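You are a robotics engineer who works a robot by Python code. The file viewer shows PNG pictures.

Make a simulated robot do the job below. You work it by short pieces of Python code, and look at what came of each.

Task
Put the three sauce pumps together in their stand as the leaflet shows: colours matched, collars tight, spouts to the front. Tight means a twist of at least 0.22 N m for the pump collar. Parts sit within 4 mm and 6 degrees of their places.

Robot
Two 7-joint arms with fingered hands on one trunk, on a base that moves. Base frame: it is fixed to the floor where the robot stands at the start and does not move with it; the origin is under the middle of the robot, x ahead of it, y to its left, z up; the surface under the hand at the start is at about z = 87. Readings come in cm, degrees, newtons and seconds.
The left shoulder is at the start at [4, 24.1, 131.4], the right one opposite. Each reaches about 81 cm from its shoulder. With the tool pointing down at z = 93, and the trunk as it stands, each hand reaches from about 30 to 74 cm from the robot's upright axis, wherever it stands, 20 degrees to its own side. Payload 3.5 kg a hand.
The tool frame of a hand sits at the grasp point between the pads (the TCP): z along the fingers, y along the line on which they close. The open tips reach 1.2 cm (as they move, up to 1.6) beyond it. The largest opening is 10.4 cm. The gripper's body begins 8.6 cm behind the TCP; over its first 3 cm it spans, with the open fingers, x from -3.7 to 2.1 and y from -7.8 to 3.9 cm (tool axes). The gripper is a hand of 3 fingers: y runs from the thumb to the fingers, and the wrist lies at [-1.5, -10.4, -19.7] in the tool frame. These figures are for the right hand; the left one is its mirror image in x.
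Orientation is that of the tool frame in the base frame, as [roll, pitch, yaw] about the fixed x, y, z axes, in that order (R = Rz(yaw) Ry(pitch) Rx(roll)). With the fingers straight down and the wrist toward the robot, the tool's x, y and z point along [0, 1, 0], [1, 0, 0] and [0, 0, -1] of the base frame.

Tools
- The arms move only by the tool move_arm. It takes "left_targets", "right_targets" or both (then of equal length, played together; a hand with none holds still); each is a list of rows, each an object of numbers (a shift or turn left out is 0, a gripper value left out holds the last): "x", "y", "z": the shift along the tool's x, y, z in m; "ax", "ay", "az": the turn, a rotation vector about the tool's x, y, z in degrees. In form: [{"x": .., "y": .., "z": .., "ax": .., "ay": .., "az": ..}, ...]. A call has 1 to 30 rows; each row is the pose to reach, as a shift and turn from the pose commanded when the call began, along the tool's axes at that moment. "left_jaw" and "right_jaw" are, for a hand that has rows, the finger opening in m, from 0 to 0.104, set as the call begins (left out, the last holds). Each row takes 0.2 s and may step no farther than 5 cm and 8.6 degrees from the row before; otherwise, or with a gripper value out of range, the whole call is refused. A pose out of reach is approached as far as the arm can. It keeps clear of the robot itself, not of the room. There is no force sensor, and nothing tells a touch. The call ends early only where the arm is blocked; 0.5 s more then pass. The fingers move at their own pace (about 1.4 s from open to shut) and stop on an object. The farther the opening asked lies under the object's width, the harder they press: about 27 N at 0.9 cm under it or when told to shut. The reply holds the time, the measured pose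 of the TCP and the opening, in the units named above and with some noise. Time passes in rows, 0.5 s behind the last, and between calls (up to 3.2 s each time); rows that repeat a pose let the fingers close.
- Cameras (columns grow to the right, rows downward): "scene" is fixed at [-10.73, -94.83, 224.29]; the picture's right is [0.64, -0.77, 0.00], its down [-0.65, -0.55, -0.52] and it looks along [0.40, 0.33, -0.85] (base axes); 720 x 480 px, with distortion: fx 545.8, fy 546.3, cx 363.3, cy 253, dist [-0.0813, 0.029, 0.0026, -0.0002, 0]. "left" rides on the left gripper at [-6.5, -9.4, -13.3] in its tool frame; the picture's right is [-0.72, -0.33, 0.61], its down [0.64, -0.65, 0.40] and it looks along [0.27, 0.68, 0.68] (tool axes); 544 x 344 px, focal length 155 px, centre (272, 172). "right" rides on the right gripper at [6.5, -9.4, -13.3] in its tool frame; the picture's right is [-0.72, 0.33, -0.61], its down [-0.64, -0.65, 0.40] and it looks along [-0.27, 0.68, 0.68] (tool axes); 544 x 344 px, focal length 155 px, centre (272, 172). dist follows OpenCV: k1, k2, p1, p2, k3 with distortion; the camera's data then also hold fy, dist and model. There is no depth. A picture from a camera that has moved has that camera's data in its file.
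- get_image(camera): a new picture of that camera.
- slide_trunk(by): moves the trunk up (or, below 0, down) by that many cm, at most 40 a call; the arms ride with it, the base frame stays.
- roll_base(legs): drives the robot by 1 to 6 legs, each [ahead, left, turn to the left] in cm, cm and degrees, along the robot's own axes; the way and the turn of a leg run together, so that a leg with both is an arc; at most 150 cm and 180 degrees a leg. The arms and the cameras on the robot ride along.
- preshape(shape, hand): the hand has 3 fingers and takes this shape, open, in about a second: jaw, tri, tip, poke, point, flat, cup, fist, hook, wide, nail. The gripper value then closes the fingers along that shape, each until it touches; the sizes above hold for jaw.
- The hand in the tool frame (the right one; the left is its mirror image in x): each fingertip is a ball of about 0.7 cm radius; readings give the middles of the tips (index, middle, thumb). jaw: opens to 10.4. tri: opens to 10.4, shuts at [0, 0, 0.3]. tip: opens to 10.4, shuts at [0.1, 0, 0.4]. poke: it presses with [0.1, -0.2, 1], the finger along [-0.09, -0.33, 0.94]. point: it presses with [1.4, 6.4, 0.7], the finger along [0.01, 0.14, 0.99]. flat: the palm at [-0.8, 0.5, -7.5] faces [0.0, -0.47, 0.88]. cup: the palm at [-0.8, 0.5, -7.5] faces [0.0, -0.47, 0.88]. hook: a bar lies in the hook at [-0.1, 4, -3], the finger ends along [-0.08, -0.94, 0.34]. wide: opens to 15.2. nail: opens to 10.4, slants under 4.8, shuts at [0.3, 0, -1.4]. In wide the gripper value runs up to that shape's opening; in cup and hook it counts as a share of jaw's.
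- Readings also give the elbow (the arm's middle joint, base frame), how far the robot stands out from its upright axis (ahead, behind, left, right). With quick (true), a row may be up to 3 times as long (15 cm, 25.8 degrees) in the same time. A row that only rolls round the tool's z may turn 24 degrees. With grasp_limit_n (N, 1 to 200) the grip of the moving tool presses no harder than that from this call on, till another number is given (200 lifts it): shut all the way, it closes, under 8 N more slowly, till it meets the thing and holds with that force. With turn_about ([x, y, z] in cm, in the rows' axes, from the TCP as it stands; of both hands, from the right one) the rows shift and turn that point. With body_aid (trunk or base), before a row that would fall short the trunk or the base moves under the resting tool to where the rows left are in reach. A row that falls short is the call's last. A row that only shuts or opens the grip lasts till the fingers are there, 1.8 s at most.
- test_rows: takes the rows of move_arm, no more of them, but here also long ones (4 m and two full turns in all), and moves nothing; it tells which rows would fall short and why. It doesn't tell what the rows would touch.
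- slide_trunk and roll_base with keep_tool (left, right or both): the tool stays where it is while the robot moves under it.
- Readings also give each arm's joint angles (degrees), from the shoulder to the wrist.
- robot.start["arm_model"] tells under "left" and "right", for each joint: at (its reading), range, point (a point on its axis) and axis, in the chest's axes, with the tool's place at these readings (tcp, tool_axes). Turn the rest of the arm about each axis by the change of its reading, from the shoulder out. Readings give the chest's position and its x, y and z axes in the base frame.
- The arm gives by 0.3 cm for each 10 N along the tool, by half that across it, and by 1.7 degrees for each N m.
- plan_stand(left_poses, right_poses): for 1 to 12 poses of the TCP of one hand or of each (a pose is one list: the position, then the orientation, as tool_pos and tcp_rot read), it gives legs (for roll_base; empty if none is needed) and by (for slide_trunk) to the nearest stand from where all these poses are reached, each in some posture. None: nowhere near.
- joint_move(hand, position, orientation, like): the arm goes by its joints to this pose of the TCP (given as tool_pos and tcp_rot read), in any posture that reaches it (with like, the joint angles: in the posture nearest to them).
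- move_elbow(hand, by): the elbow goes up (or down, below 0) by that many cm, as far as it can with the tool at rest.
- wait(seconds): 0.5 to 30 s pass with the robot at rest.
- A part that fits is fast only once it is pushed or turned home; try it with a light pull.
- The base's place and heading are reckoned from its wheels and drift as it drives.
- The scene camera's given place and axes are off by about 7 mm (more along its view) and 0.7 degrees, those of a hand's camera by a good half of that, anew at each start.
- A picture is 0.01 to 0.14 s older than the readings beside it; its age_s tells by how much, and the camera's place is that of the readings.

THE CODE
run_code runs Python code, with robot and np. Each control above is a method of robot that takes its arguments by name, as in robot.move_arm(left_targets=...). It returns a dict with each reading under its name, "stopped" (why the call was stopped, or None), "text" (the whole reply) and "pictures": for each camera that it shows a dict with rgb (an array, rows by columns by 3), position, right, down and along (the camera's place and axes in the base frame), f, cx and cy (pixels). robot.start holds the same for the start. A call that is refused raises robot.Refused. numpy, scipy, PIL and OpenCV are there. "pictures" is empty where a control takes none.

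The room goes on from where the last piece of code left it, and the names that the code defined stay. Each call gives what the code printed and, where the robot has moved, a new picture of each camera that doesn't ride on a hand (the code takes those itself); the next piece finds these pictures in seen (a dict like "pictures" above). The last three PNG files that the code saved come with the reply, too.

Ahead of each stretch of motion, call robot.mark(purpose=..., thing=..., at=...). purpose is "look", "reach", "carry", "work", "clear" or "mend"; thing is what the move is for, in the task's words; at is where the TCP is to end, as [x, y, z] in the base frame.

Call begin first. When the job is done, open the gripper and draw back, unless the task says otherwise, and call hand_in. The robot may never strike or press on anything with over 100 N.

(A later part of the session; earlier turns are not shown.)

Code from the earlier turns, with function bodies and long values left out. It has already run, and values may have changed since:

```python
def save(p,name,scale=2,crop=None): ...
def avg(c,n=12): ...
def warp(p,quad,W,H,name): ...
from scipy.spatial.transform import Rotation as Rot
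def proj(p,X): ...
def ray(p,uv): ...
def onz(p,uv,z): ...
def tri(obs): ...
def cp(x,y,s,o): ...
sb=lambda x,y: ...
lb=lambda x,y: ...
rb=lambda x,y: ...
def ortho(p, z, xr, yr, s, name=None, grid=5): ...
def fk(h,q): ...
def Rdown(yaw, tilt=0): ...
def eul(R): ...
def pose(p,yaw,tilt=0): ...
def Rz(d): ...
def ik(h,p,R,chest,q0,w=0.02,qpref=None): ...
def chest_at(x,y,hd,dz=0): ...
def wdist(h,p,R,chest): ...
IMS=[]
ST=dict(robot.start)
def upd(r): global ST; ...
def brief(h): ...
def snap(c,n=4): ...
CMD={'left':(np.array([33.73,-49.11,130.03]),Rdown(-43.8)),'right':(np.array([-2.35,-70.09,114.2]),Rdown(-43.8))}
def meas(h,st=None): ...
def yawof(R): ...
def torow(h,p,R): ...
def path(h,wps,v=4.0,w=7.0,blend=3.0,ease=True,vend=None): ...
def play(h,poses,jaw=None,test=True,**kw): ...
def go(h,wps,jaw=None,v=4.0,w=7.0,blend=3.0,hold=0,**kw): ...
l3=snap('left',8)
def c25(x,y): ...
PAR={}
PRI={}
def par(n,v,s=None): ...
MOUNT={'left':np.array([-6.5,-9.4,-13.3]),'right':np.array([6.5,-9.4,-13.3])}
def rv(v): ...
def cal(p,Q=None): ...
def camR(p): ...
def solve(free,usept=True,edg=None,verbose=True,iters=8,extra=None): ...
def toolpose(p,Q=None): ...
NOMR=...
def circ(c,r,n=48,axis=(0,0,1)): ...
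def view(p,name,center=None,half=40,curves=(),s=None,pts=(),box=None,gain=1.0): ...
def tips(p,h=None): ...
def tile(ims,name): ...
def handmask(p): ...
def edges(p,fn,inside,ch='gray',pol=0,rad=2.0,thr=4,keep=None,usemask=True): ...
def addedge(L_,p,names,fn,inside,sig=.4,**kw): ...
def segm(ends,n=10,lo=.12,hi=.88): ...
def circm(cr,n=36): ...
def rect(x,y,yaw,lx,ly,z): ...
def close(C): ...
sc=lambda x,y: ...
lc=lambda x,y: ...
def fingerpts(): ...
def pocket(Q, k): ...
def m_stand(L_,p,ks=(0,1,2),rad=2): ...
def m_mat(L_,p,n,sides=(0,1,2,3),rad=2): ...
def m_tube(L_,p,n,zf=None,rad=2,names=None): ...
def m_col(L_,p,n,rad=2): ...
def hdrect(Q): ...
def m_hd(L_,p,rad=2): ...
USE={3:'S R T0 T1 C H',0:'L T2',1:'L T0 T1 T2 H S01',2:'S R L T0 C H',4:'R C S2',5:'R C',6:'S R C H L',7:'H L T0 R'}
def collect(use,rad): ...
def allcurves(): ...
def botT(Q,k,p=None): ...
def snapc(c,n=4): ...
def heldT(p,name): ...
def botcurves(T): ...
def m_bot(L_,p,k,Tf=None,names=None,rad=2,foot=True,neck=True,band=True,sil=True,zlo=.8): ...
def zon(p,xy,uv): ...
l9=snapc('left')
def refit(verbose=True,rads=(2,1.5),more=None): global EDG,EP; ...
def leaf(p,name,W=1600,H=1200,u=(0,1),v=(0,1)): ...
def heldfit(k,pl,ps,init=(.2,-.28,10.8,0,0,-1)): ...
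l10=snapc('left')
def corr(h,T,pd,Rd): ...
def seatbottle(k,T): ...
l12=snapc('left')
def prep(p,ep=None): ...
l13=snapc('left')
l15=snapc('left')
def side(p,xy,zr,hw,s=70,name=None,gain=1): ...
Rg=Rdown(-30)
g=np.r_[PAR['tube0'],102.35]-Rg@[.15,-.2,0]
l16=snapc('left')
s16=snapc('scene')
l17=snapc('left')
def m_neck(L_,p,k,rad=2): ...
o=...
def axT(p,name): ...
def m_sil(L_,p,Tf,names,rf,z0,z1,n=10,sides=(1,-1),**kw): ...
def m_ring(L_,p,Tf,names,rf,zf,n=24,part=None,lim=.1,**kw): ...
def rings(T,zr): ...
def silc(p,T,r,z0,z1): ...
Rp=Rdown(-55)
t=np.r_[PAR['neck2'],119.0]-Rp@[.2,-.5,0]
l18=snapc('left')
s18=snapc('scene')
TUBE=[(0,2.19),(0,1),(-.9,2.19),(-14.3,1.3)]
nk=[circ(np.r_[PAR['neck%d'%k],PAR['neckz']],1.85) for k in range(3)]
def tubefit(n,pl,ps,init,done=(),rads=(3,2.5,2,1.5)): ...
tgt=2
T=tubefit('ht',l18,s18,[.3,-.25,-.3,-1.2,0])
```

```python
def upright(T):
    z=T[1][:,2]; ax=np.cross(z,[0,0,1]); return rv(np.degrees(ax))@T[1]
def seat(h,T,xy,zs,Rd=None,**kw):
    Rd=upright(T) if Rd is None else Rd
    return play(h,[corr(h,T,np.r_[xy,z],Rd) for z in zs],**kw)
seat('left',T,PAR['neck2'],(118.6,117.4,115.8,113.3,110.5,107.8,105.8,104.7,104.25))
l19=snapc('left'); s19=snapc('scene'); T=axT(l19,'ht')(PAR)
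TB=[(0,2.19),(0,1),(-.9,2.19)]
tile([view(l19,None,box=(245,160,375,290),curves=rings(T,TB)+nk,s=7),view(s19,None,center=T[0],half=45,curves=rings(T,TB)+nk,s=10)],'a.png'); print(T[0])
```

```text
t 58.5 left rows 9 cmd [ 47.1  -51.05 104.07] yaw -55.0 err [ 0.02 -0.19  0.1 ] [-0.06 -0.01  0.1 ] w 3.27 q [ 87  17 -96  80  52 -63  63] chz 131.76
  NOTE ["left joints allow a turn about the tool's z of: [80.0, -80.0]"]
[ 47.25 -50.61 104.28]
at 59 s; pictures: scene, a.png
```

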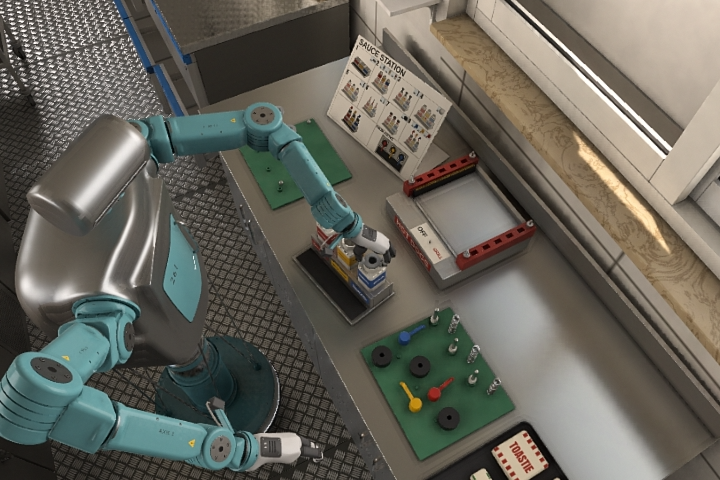

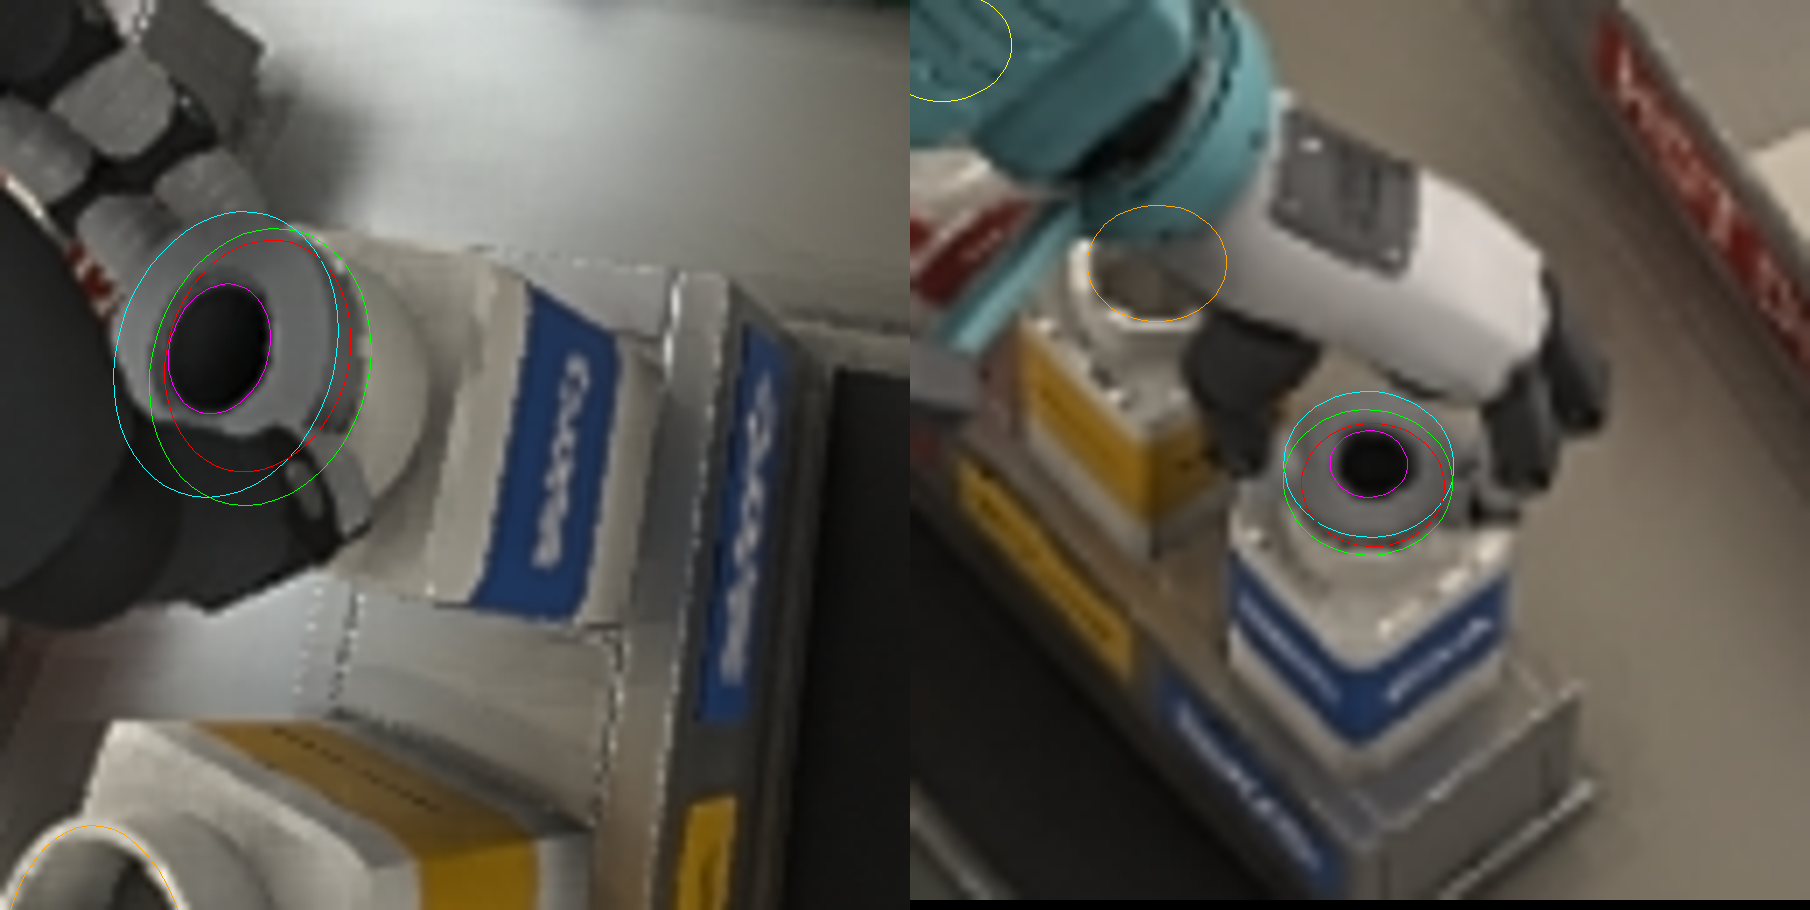

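```python
def fkpose(h,st):
    t,R,_=fk(h,st[h+'_joint angles']); C=np.array(st['chest axes']).T; return np.array(st['chest position'])+C@t,C@R
for p in IMS:
    if p['cam']=='left' and p['ep']==1:
        t,R=meas('left',p['st']); Rc=p['R0'].T@NOMR['left']; tc=np.array(p['position'])-Rc@MOUNT['left']; tf,Rf=fkpose('left',p['st'])
        print(p['id'],t,'cam-read',tc-t,Rot.from_matrix(Rc@R.T).as_rotvec(degrees=True),'fk-read',tf-t,'BA-read',toolpose(p)[0]-t,Rot.from_matrix(toolpose(p)[1]@R.T).as_rotvec(degrees=True))
p0,R0=CMD['left']
robot.mark(purpose='clear',thing='pump tube',at=[p0[0],p0[1],108])
go('left',[CMD['left']],jaw=6.5)
Rg=Rdown(-30); g=np.r_[PAR['tube1'],102.4]-Rg@[.25,-.45,0]
robot.mark(purpose='reach',thing='pump tube',at=g.tolist())
go('left',[(p0+[0,0,5.5],R0),(g+[0,0,5.5],Rg),(g,Rg)])
l20=snapc('left'); s20=snapc('scene')
tile([view(l20,None,box=(235,150,365,280),curves=[circ(np.r_[PAR['tube1'],z],r) for z,r in((102.52,2.19),(102.52,1),(101.6,2.19))]+tips(l20),s=7),view(s20,None,center=[48,-46,103],half=45,curves=[circ(np.r_[PAR['neck2'],104.25],r) for r in(1,2.19)],s=10)],'a.png')
```

```text
4 [ 33.79 -49.11 130.04] cam-read [-0.11 -0.02 -0.01] [ 0.01 -0.1   0.05] fk-read [ 0.01  0.13 -0.19] BA-read [-0.09 -0.    0.01] [ 0.02 -0.09  0.01]
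6 [ 52.11 -33.17 119.93] cam-read [-0.15 -0.05 -0.04] [ 0.08 -0.   -0.05] fk-read [-0.01  0.1  -0.11] BA-read [-0.09 -0.06 -0.02] [ 0.09 -0.04 -0.03]
7 [ 70.39 -13.99 111.09] cam-read [-0.16 -0.07 -0.12] [ 0.01 -0.01 -0.02] fk-read [-0.03 -0.1  -0.15] BA-read [-0.07 -0.09 -0.15] [ 0.03  0.   -0.08]
8 [ 72.15 -13.3   98.97] cam-read [-0.15 -0.09 -0.03] [-0.03 -0.02  0.05] fk-read [ 0.13  0.09 -0.02] BA-read [-0.04 -0.01 -0.06] [-0.1   0.05  0.  ]
9 [ 72.14 -13.3   98.98] cam-read [-0.14 -0.09 -0.03] [-0.05 -0.05  0.05] fk-read [ 0.07  0.03 -0.02] BA-read [-0.07 -0.05 -0.01] [-0.05 -0.05  0.05]
10 [ 50.68 -33.27 106.74] cam-read [-0.17 -0.13 -0.07] [-0.   -0.05 -0.16] fk-read [-0.23  0.16  0.12] BA-read [-0.15 -0.   -0.05] [-0.02 -0.04 -0.02]
12 [ 50.53 -33.13 103.41] cam-read [-0.07 -0.11  0.01] [-0.03 -0.17 -0.17] fk-read [-0.13  0.11  0.18] BA-read [-0.02 -0.11  0.02] [-0.03 -0.18 -0.19]
13 [ 50.59 -33.1   99.16] cam-read [-0.01 -0.1  -0.06] [-0.04 -0.1  -0.05] fk-read [-0.14 -0.04 -0.04] BA-read [-0.04 -0.08 -0.08] [-0.01 -0.11 -0.11]
14 [ 75.73  -0.89 107.97] cam-read [-0.09 -0.06 -0.06] [-0.09 -0.01  0.11] fk-read [ 0.13 -0.12 -0.06] BA-read [-0.09 -0.07  0.03] [-0.08  0.05  0.11]
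16 [ 48.98 -42.28 106.73] cam-read [-0.13  0.05 -0.12] [-0.08  0.07 -0.07] fk-read [ 0.11  0.11 -0.05] BA-read [ 0.05  0.05 -0.01] [-0.05 -0.01 -0.01]
18 [ 49.07 -42.3   99.12] cam-read [-0.02 -0.02  0.09] [-0.12  0.08 -0.08] fk-read [0.04 0.04 0.09] BA-read [0.08 0.03 0.08] [-0.09  0.04 -0.08]
19 [ 60.55   6.72 107.95] cam-read [-0.13  0.01 -0.03] [-0.03  0.08 -0.1 ] fk-read [ 0.02 -0.09  0.03] BA-read [-0.05 -0.01  0.02] [-0.09  0.07 -0.02]
21 [ 47.69 -51.   106.84] cam-read [-0.21 -0.03 -0.21] [-0.02  0.11  0.02] fk-read [-0.15 -0.1  -0.04] BA-read [-0.02 -0.08 -0.1 ] [-0.06  0.05  0.  ]
23 [ 47.68 -51.06  99.16] cam-read [-0.09  0.01 -0.02] [ 0.04  0.02 -0.04] fk-read [-0.17  0.03  0.06] BA-read [-0.05  0.   -0.01] [ 0.04  0.02 -0.04]
24 [ 47.67 -51.05  99.13] cam-read [-0.09  0.   -0.03] [ 0.07  0.05 -0.05] fk-read [-0.2   0.06 -0.02] BA-read [-0.05  0.   -0.01] [ 0.07  0.05 -0.05]
25 [ 64.12  -9.42 102.19] cam-read [-0.17 -0.03  0.08] [-0.02  0.09 -0.02] fk-read [-0.17 -0.11  0.12] BA-read [-0.1  -0.02  0.03] [-0.02  0.09 -0.02]
27 [ 64.11  -9.44 102.2 ] cam-read [-0.17 -0.03  0.08] [-0.03  0.1  -0.01] fk-read [-0.12 -0.11  0.17] BA-read [-0.1  -0.02  0.03] [-0.03  0.1  -0.01]
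28 [ 47.4  -51.31 119.18] cam-read [ 0.02 -0.03 -0.09] [-0.12  0.06  0.02] fk-read [-0.   -0.15 -0.05] BA-read [ 0.05 -0.19 -0.15] [-0.1   0.09 -0.05]
30 [ 47.12 -51.24 104.17] cam-read [ 0.03  0.22 -0.06] [0.11 0.13 0.06] fk-read [-0.02  0.04 -0.01] BA-read [-0.    0.13 -0.05] [0.11 0.13 0.06]
t 59.9 left rows 1 cmd [ 47.1  -51.05 104.07] yaw -55.0 err [ 0.   -0.17  0.08] [-0.06 -0.01  0.1 ] w 6.42 q [ 87  17 -96  80  52 -63  63] chz 131.76
  NOTE ["left joints allow a turn about the tool's z of: [80.0, -80.0]"]
t 63.9 left rows 18 cmd [ 67.7   -0.88 102.4 ] yaw -30.0 err [-0.19  0.05 -0.01] [-0.12  0.19 -0.2 ] w 6.42 q [  85  101 -101  108   64  -38   35] chz 131.59
  NOTE ["left joints allow a turn about the tool's z of: [170.0, -150.0]"]
at 64 s; pictures: scene, a.png
```

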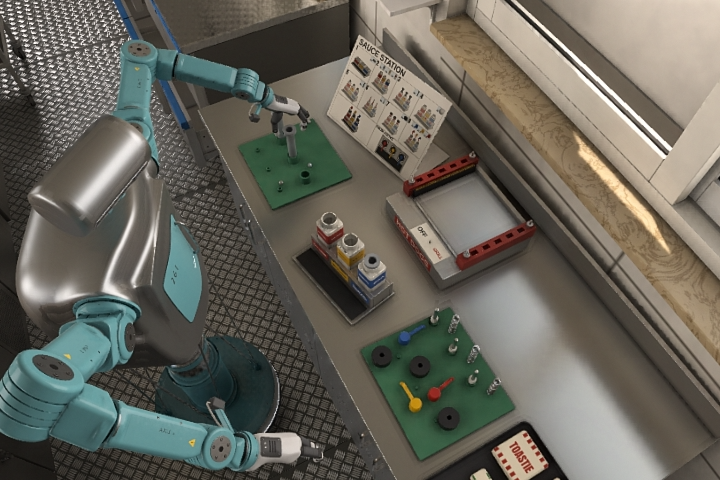

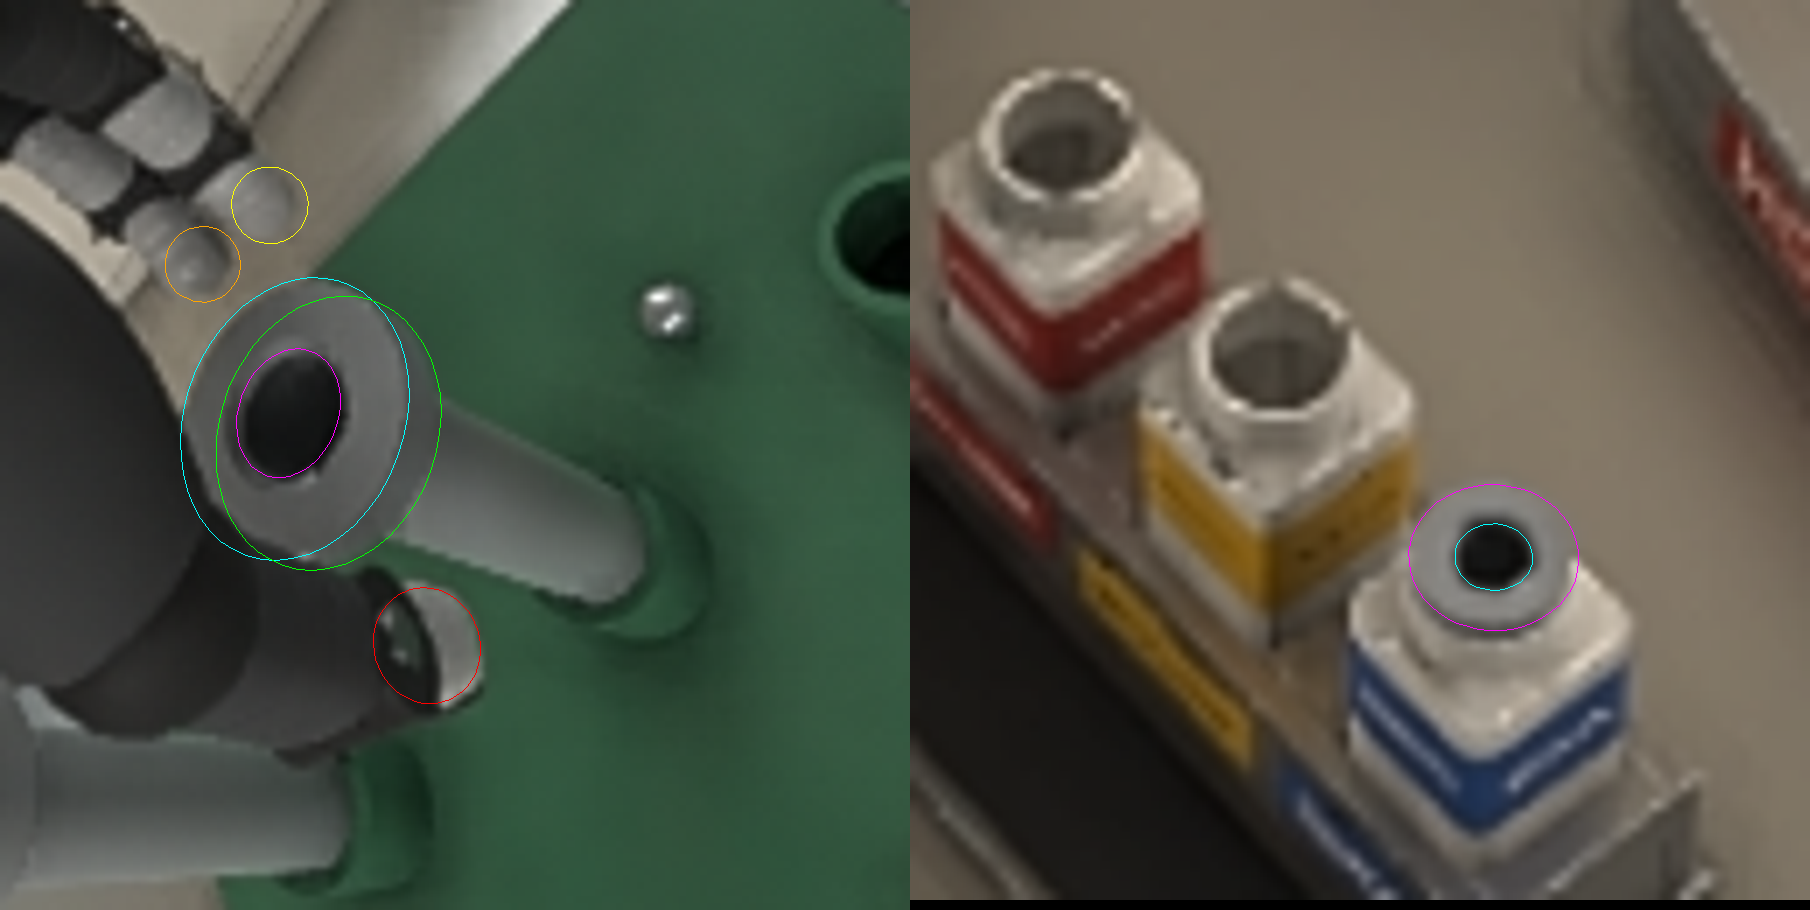

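```python
def carrytube(k):
    g,Rg=CMD['left']
    go('left',[(g,Rg)],jaw=0); print(ST['left_fingertips'])
    Rp=Rdown(-55); t=np.r_[PAR['neck%d'%k],118.6]-Rp@[.35,-.35,0]
    robot.mark(purpose='carry',thing='pump tube',at=[t[0],t[1],104.1])
    mid=g+(t-g)*.5; mid[2]=118.9
    go('left',[(g+[0,0,6.5],Rg),(mid,Rdown(-42)),(t,Rp)],v=3.3,blend=2.5); print(ST['left_fingertips'])
    return snapc('left'),snapc('scene')
l21,s21=carrytube(1)
PRI['tubeL']=(np.array([13.45,1.25]),np.array([.15,.03]))
tgt=1; T=tubefit('ht1',l21,s21,[.35,-.33,-.15,0,0],done=(2,),rads=(4,3,2.5,2,1.5))
```

```text
t 65.6 left rows 1 cmd [ 67.7   -0.88 102.4 ] yaw -30.0 err [-0.2   0.04  0.  ] [-0.04  0.14 -0.2 ] w 3.47 q [  85  101 -101  108   64  -38   35] chz 131.59
  NOTE ["left joints allow a turn about the tool's z of: [170.0, -150.0]"]
[[-0.59, 2.21, 0.39], [1.14, 2.44, 0.37], [-0.03, -2.7, 0.27]]
t 69.7 left rows 18 cmd [ 48.68 -42.5  118.6 ] yaw -55.0 err [-0.03 -0.04  0.04] [0.16 0.11 0.  ] w 3.41 q [100  35 -86 102  66 -76  58] chz 131.6
  NOTE ["left joints allow a turn about the tool's z of: [120.0, -120.0]"]
[[-0.64, 2.08, 0.41], [1.0, 2.29, 0.42], [-0.03, -2.7, 0.27]]
n 235 med|r| 0.27
  ht1 [ 0.48 -0.19  0.04  0.7  -0.83] +- [0.03 0.03 0.05 0.2  0.2 ]
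  tubeL [13.28  1.24] +- [0.12 0.01]
top [ 48.99 -42.18 118.5 ] axis [ 1.22 -0.24 57.29] foot [ 48.71 -42.12 105.23] neck [ 48.77 -42.02]
at 70 s; pictures: scene, a.png
```

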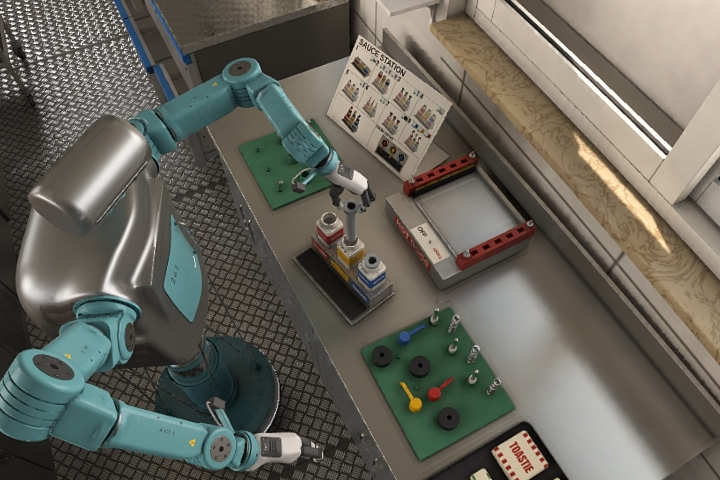

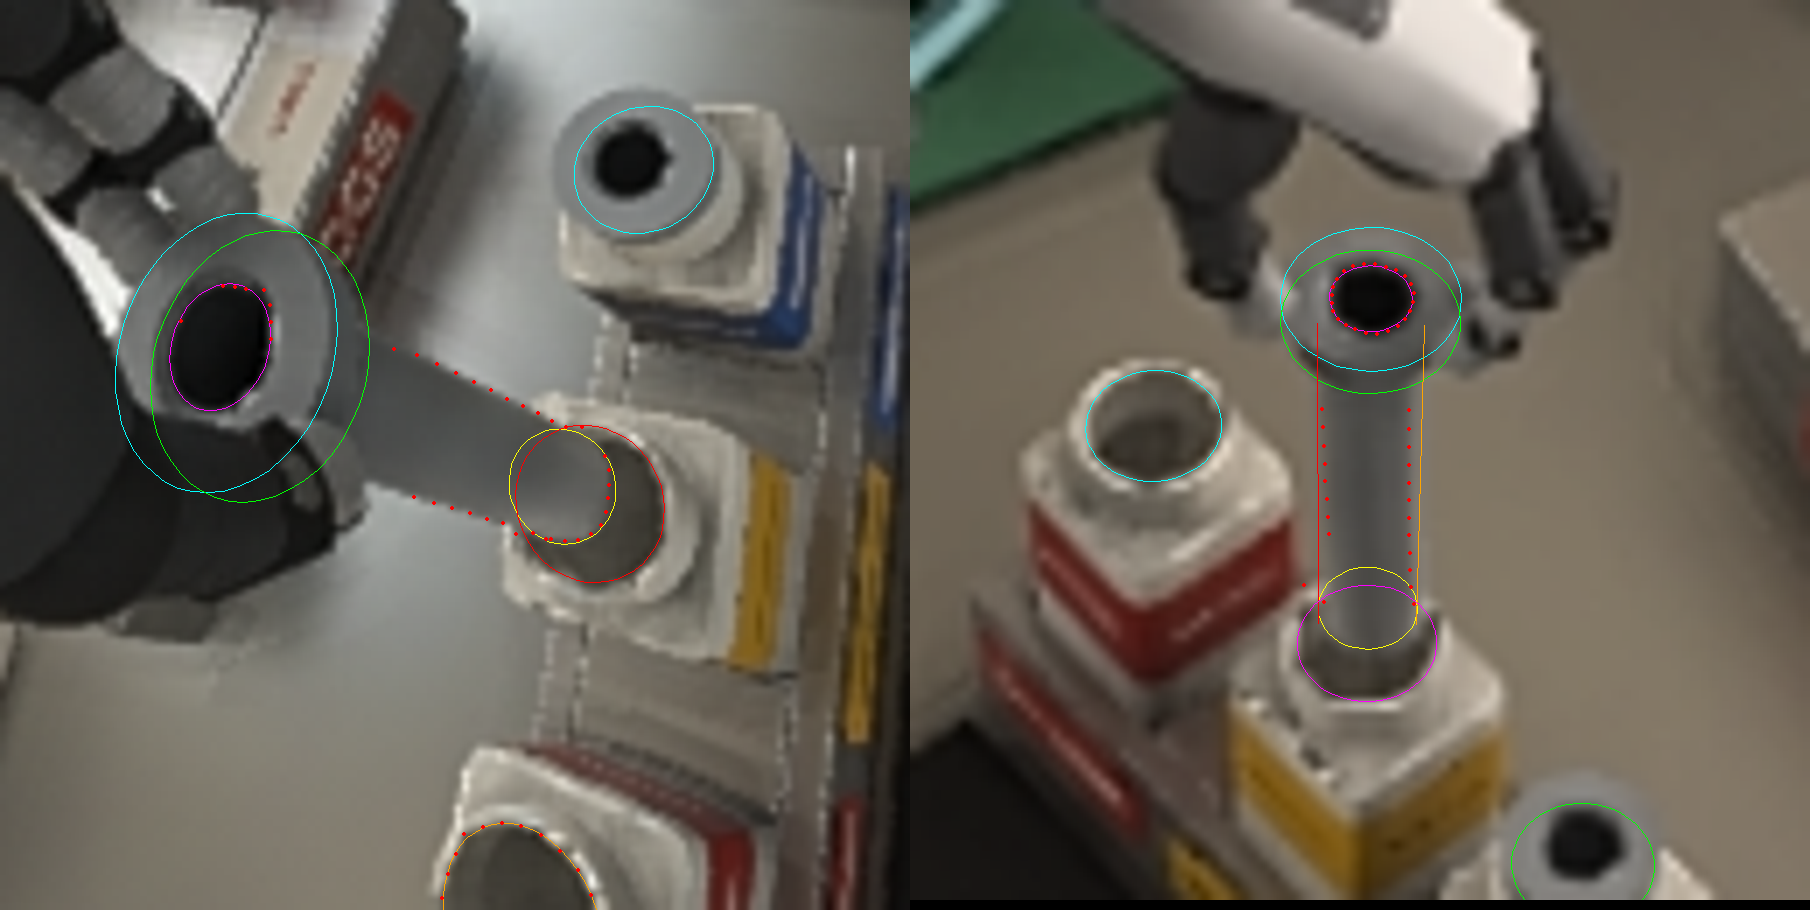

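```python
seat('left',T,PAR['neck1'],(117.9,116.6,114.8,112.3,109.8,107.5,105.7,104.65,104.2))
l22=snapc('left')
p0,R0=CMD['left']
robot.mark(purpose='clear',thing='pump tube',at=[p0[0],p0[1],108])
go('left',[CMD['left']],jaw=6.5)
Rg=Rdown(-25); g=np.r_[PAR['tube2'],102.4]-Rg@[.25,-.35,0]
robot.mark(purpose='reach',thing='pump tube',at=g.tolist())
go('left',[(p0+[0,0,5.5],R0),(g+[0,0,5.5],Rg),(g,Rg)])
l23=snapc('left'); s23=snapc('scene')
tile([view(l23,None,box=(235,150,365,280),curves=[circ(np.r_[PAR['tube2'],z],r) for z,r in((102.52,2.19),(102.52,1),(101.6,2.19))]+tips(l23),s=7),view(s23,None,center=[48,-46,103],half=45,curves=[circ(np.r_[PAR['neck%d'%k],104.25],r) for k in(1,2) for r in(1,2.19)],s=10)],'a.png')
save(l23,'b.png',3)
```

```text
t 72.0 left rows 9 cmd [ 48.46 -42.34 104.29] yaw -55.0 err [ 0.09  0.13 -0.1 ] [-0.07  0.27  0.09] w 3.41 q [ 86  35 -95 103  47 -65  68] chz 131.73
  NOTE ["left joints allow a turn about the tool's z of: [120.0, -130.0]"]
t 73.5 left rows 1 cmd [ 48.46 -42.34 104.29] yaw -55.0 err [ 0.11  0.13 -0.05] [-0.07  0.27  0.09] w 6.52 q [ 86  35 -95 103  47 -65  68] chz 131.72
  NOTE ["left joints allow a turn about the tool's z of: [120.0, -130.0]"]
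t 77.5 left rows 18 cmd [ 71.09   7.99 102.4 ] yaw -25.0 err [-0.04 -0.01  0.  ] [-0.01  0.22 -0.1 ] w 6.54 q [  84  105 -101   96   81  -34   16] chz 131.42
  NOTE ["left joints allow a turn about the tool's z of: [0.0, -170.0]"]
at 77 s; pictures: scene, a.png, b.png
```

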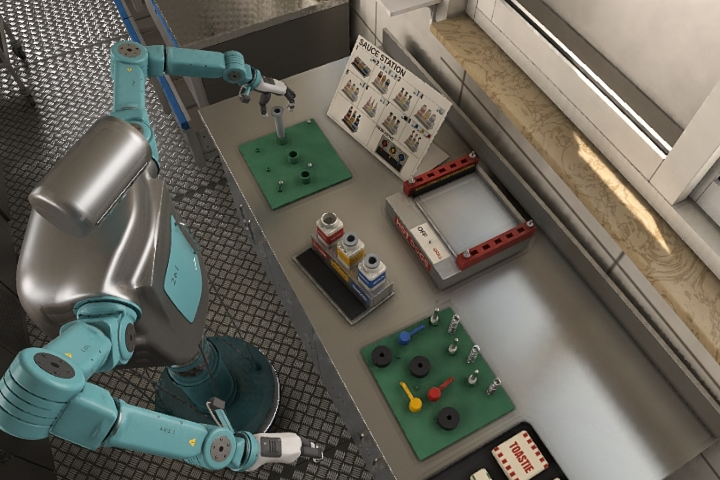

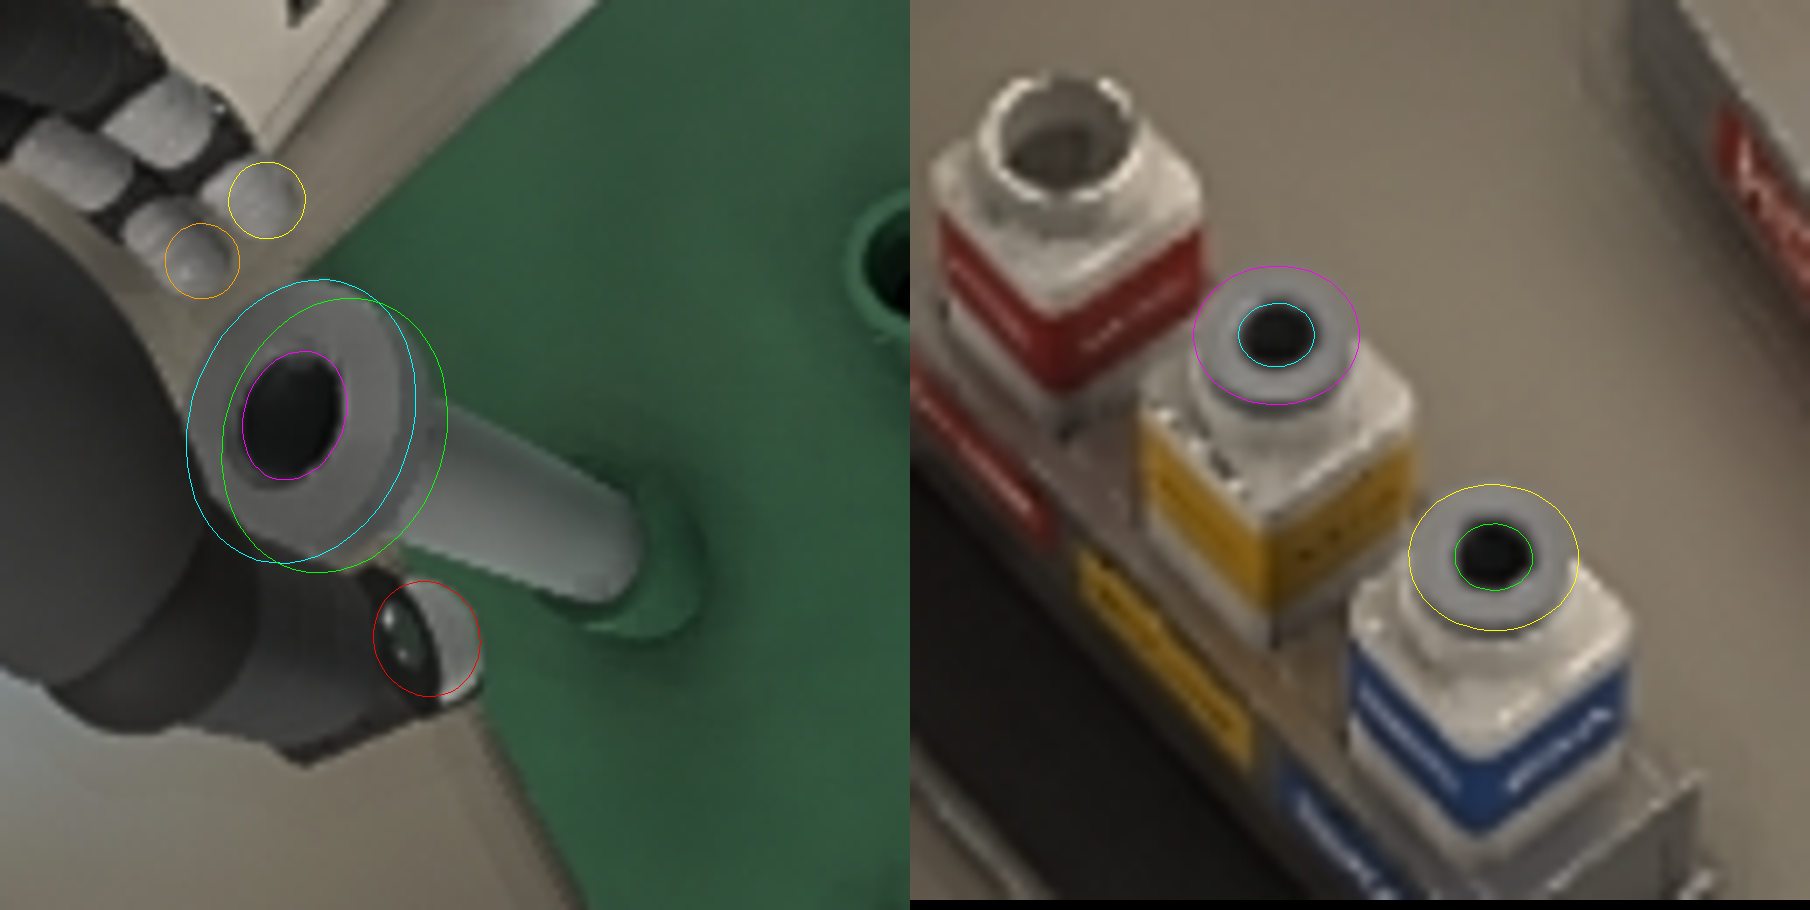

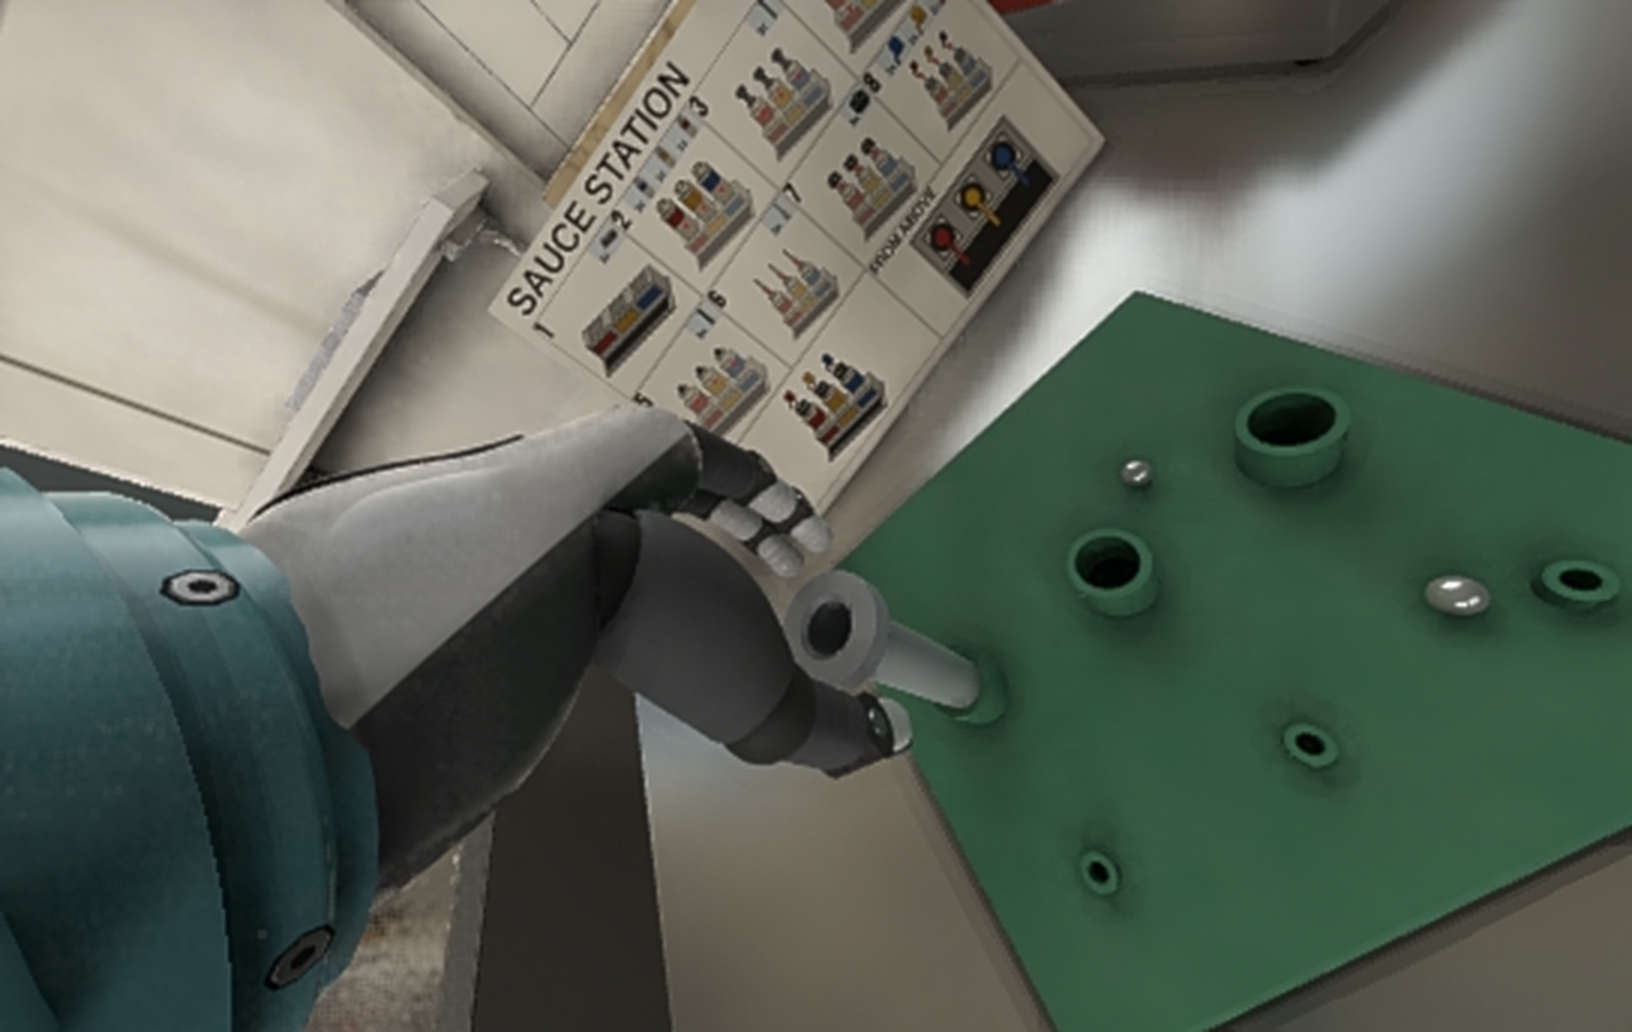

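```python
l24,s24=carrytube(0)
tgt=0; T=tubefit('ht2',l24,s24,[.4,-.25,-.05,0,0],done=(1,2),rads=(4,3,2.5,2,1.5))
```

```text
t 79.2 left rows 1 cmd [ 71.09   7.99 102.4 ] yaw -25.0 err [-0.04 -0.03  0.01] [-0.05  0.13  0.1 ] w 3.35 q [  84  105 -101   96   80  -34   16] chz 131.42
  NOTE ["left joints allow a turn about the tool's z of: [0.0, -170.0]"]
[[-0.59, 2.08, 0.45], [1.05, 2.34, 0.38], [-0.03, -2.82, 0.33]]
t 83.5 left rows 19 cmd [ 50.2  -33.45 118.6 ] yaw -55.0 err [-0.07 -0.18  0.04] [ 0.2  -0.11  0.  ] w 3.11 q [ 98  52 -81 118  68 -78  56] chz 131.41
  NOTE ["left joints allow a turn about the tool's z of: [190.0, -150.0]"]
[[-0.61, 1.98, 0.37], [1.05, 2.34, 0.38], [-0.06, -2.72, 0.28]]
n 223 med|r| 0.25
  ht2 [ 0.44 -0.31 -0.05  1.45 -0.75] +- [0.04 0.05 0.07 0.21 0.19]
  tubeL [13.42  1.24] +- [0.12 0.01]
top [ 50.37 -33.09 118.67] axis [ 1.41 -0.82 57.28] foot [ 50.04 -32.9  105.26] neck [ 50.28 -32.97]
at 83 s; pictures: scene, a.png
```

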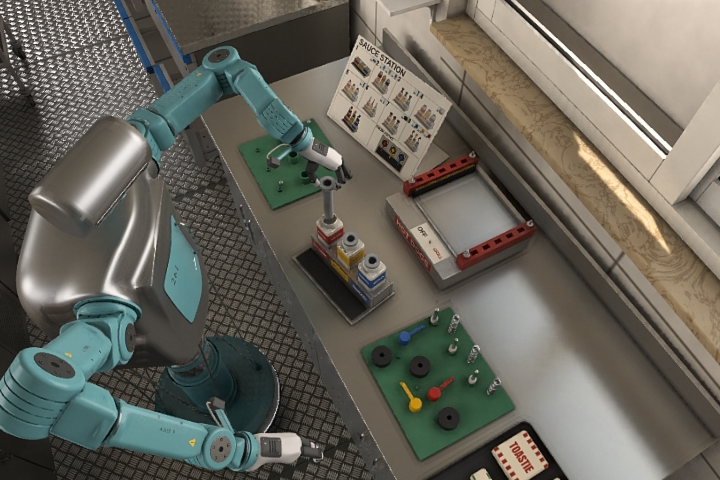

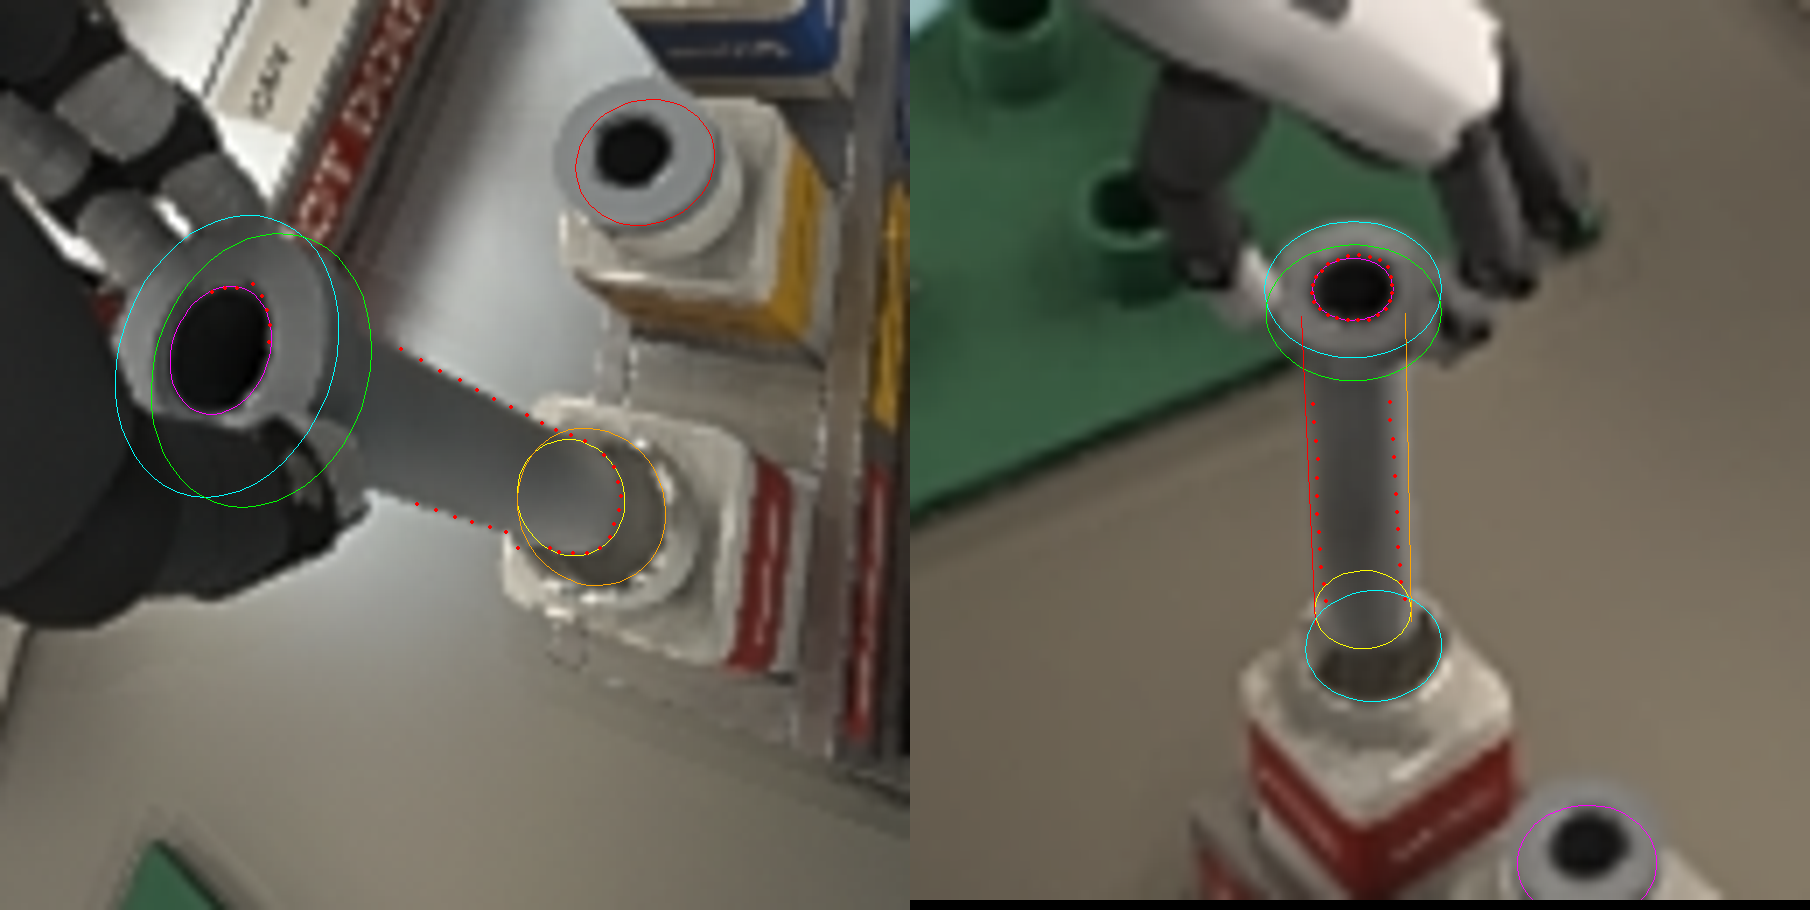

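```python
seat('left',T,PAR['neck0'],(118,116.6,114.8,112.3,109.8,107.5,105.7,104.65,104.2))
p0,R0=CMD['left']
robot.mark(purpose='clear',thing='pump tube',at=[p0[0],p0[1],108])
go('left',[CMD['left']],jaw=6.5)
l25=snapc('left')
USE.update({l23['id']:'L',l20['id']:'L',l16['id']:'L'})
for p in (l16,l20,l23):
    E=[]; m_mat(E,p,'matL'); m_hd(E,p); solve(['im%d'%p['id']],usept=False,edg=E,verbose=False)
b1=tri([(cal(l23),cp(1457,595,3,(0,0))),(cal(l12),cp(1246,884,4,(100,0))),(cal(l9),cp(1588,993,4,(100,0))),(cal(l3),cp(833,1349,4,(220,0)))])
b2=tri([(cal(l23),cp(1136,472,3,(0,0))),(cal(l12),cp(1106,649,4,(100,0))),(cal(l9),cp(1127,847,4,(100,0))),(cal(l20),cp(666,309,7,(235,150)))])
b3=tri([(cal(l12),cp(784,620,4,(100,0))),(cal(l9),cp(772,1051,4,(100,0))),(cal(IMS[1]),cp(157,503,10,(270,130))),(cal(s24),np.array([311.5,121.5]))])
print(b1,b2,b3)
for k,b in enumerate((b1,b2,b3)): par('ball%d'%k,b[0][:2])
par('balld',[88.8,.62])
def ballc(Q,k): return np.r_[Q['ball%d'%k],Q['balld'][0]]
def m_sph(L_,p,cf,rf,names,n=16,**kw):
    cpos=cal(p)['position']; ax=cf(PAR)-cpos; U=circ([0,0,0],1,n,ax)[:-1]; Tn=np.cross(ax/np.linalg.norm(ax),U)
    return list(addedge(L_,p,names,lambda Q:cf(Q)+rf(Q)*U,lambda Q:(Tn,cf(Q)+.9*rf(Q)*U),**kw))
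BI=[(l23,0),(l12,0),(l9,0),(l3,0),(l23,1),(l12,1),(l9,1),(l20,1),(l12,2),(l9,2)]
for rad in(2,1.5):
    E=[]; oo=[m_sph(E,p,lambda Q,k=k:ballc(Q,k),lambda Q:Q['balld'][1],['ball%d'%k,'balld'],ch='green',pol=-1,rad=rad,thr=2,sig=.5,usemask=False) for p,k in BI]
    solve(['ball0','ball1','ball2','balld'],usept=False,edg=E,verbose=rad==1.5)
tile([view(p,None,center=ballc(PAR,k),half=14,curves=[circ(ballc(PAR,k),PAR['balld'][1],axis=ballc(PAR,k)-cal(p)['position'])],pts=o,s=7) for (p,k),o in zip(BI,oo)],'a.png')
view(s24,'b.png',box=(230,105,360,215),s=9,curves=[circ(ballc(PAR,k),.62) for k in range(3)]+[close(rect(*PAR['matL'],88.17))])
```

```text
t 85.5 left rows 9 cmd [ 50.11 -33.33 104.13] yaw -55.0 err [-0.06 -0.06 -0.05] [-0.01 -0.02 -0.11] w 3.23 q [ 80  53 -90 119  43 -66  64] chz 131.6
  NOTE ["left joints allow a turn about the tool's z of: [210.0, -120.0]"]
t 86.9 left rows 1 cmd [ 50.11 -33.33 104.13] yaw -55.0 err [-0.07 -0.04 -0.07] [-0.01 -0.02 -0.11] w 6.56 q [ 80  53 -90 119  43 -66  64] chz 131.59
  NOTE ["left joints allow a turn about the tool's z of: [210.0, -120.0]"]
(array([57.68, -4.47, 89.07]), [array([0.5, 0.4]), array([ 0. , -0.2]), array([-0.2, -0.2]), array([-0.1,  0. ])]) (array([69.05, -6.35, 89.11]), [array([0.2, 0.2]), array([ 0.1, -0.2]), array([-0. , -0.1]), array([-0.1,  0.1])]) (array([84.5 ,  8.02, 87.45]), [array([0.4, 0.3]), array([-2. , -0.8]), array([ 0.2, -0.1]), array([-0.9,  0.3])])
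n 145 med|r| 0.33
  ball0 [57.7  -4.46] +- [0.01 0.01]
  ball1 [69.06 -6.35] +- [0.02 0.02]
  ball2 [83.04  7.56] +- [0.05 0.04]
  balld [89.02  0.7 ] +- [0.04 0.01]
b.png box (230, 105, 360, 215) s 9
at 87 s; pictures: scene, a.png, b.png
```

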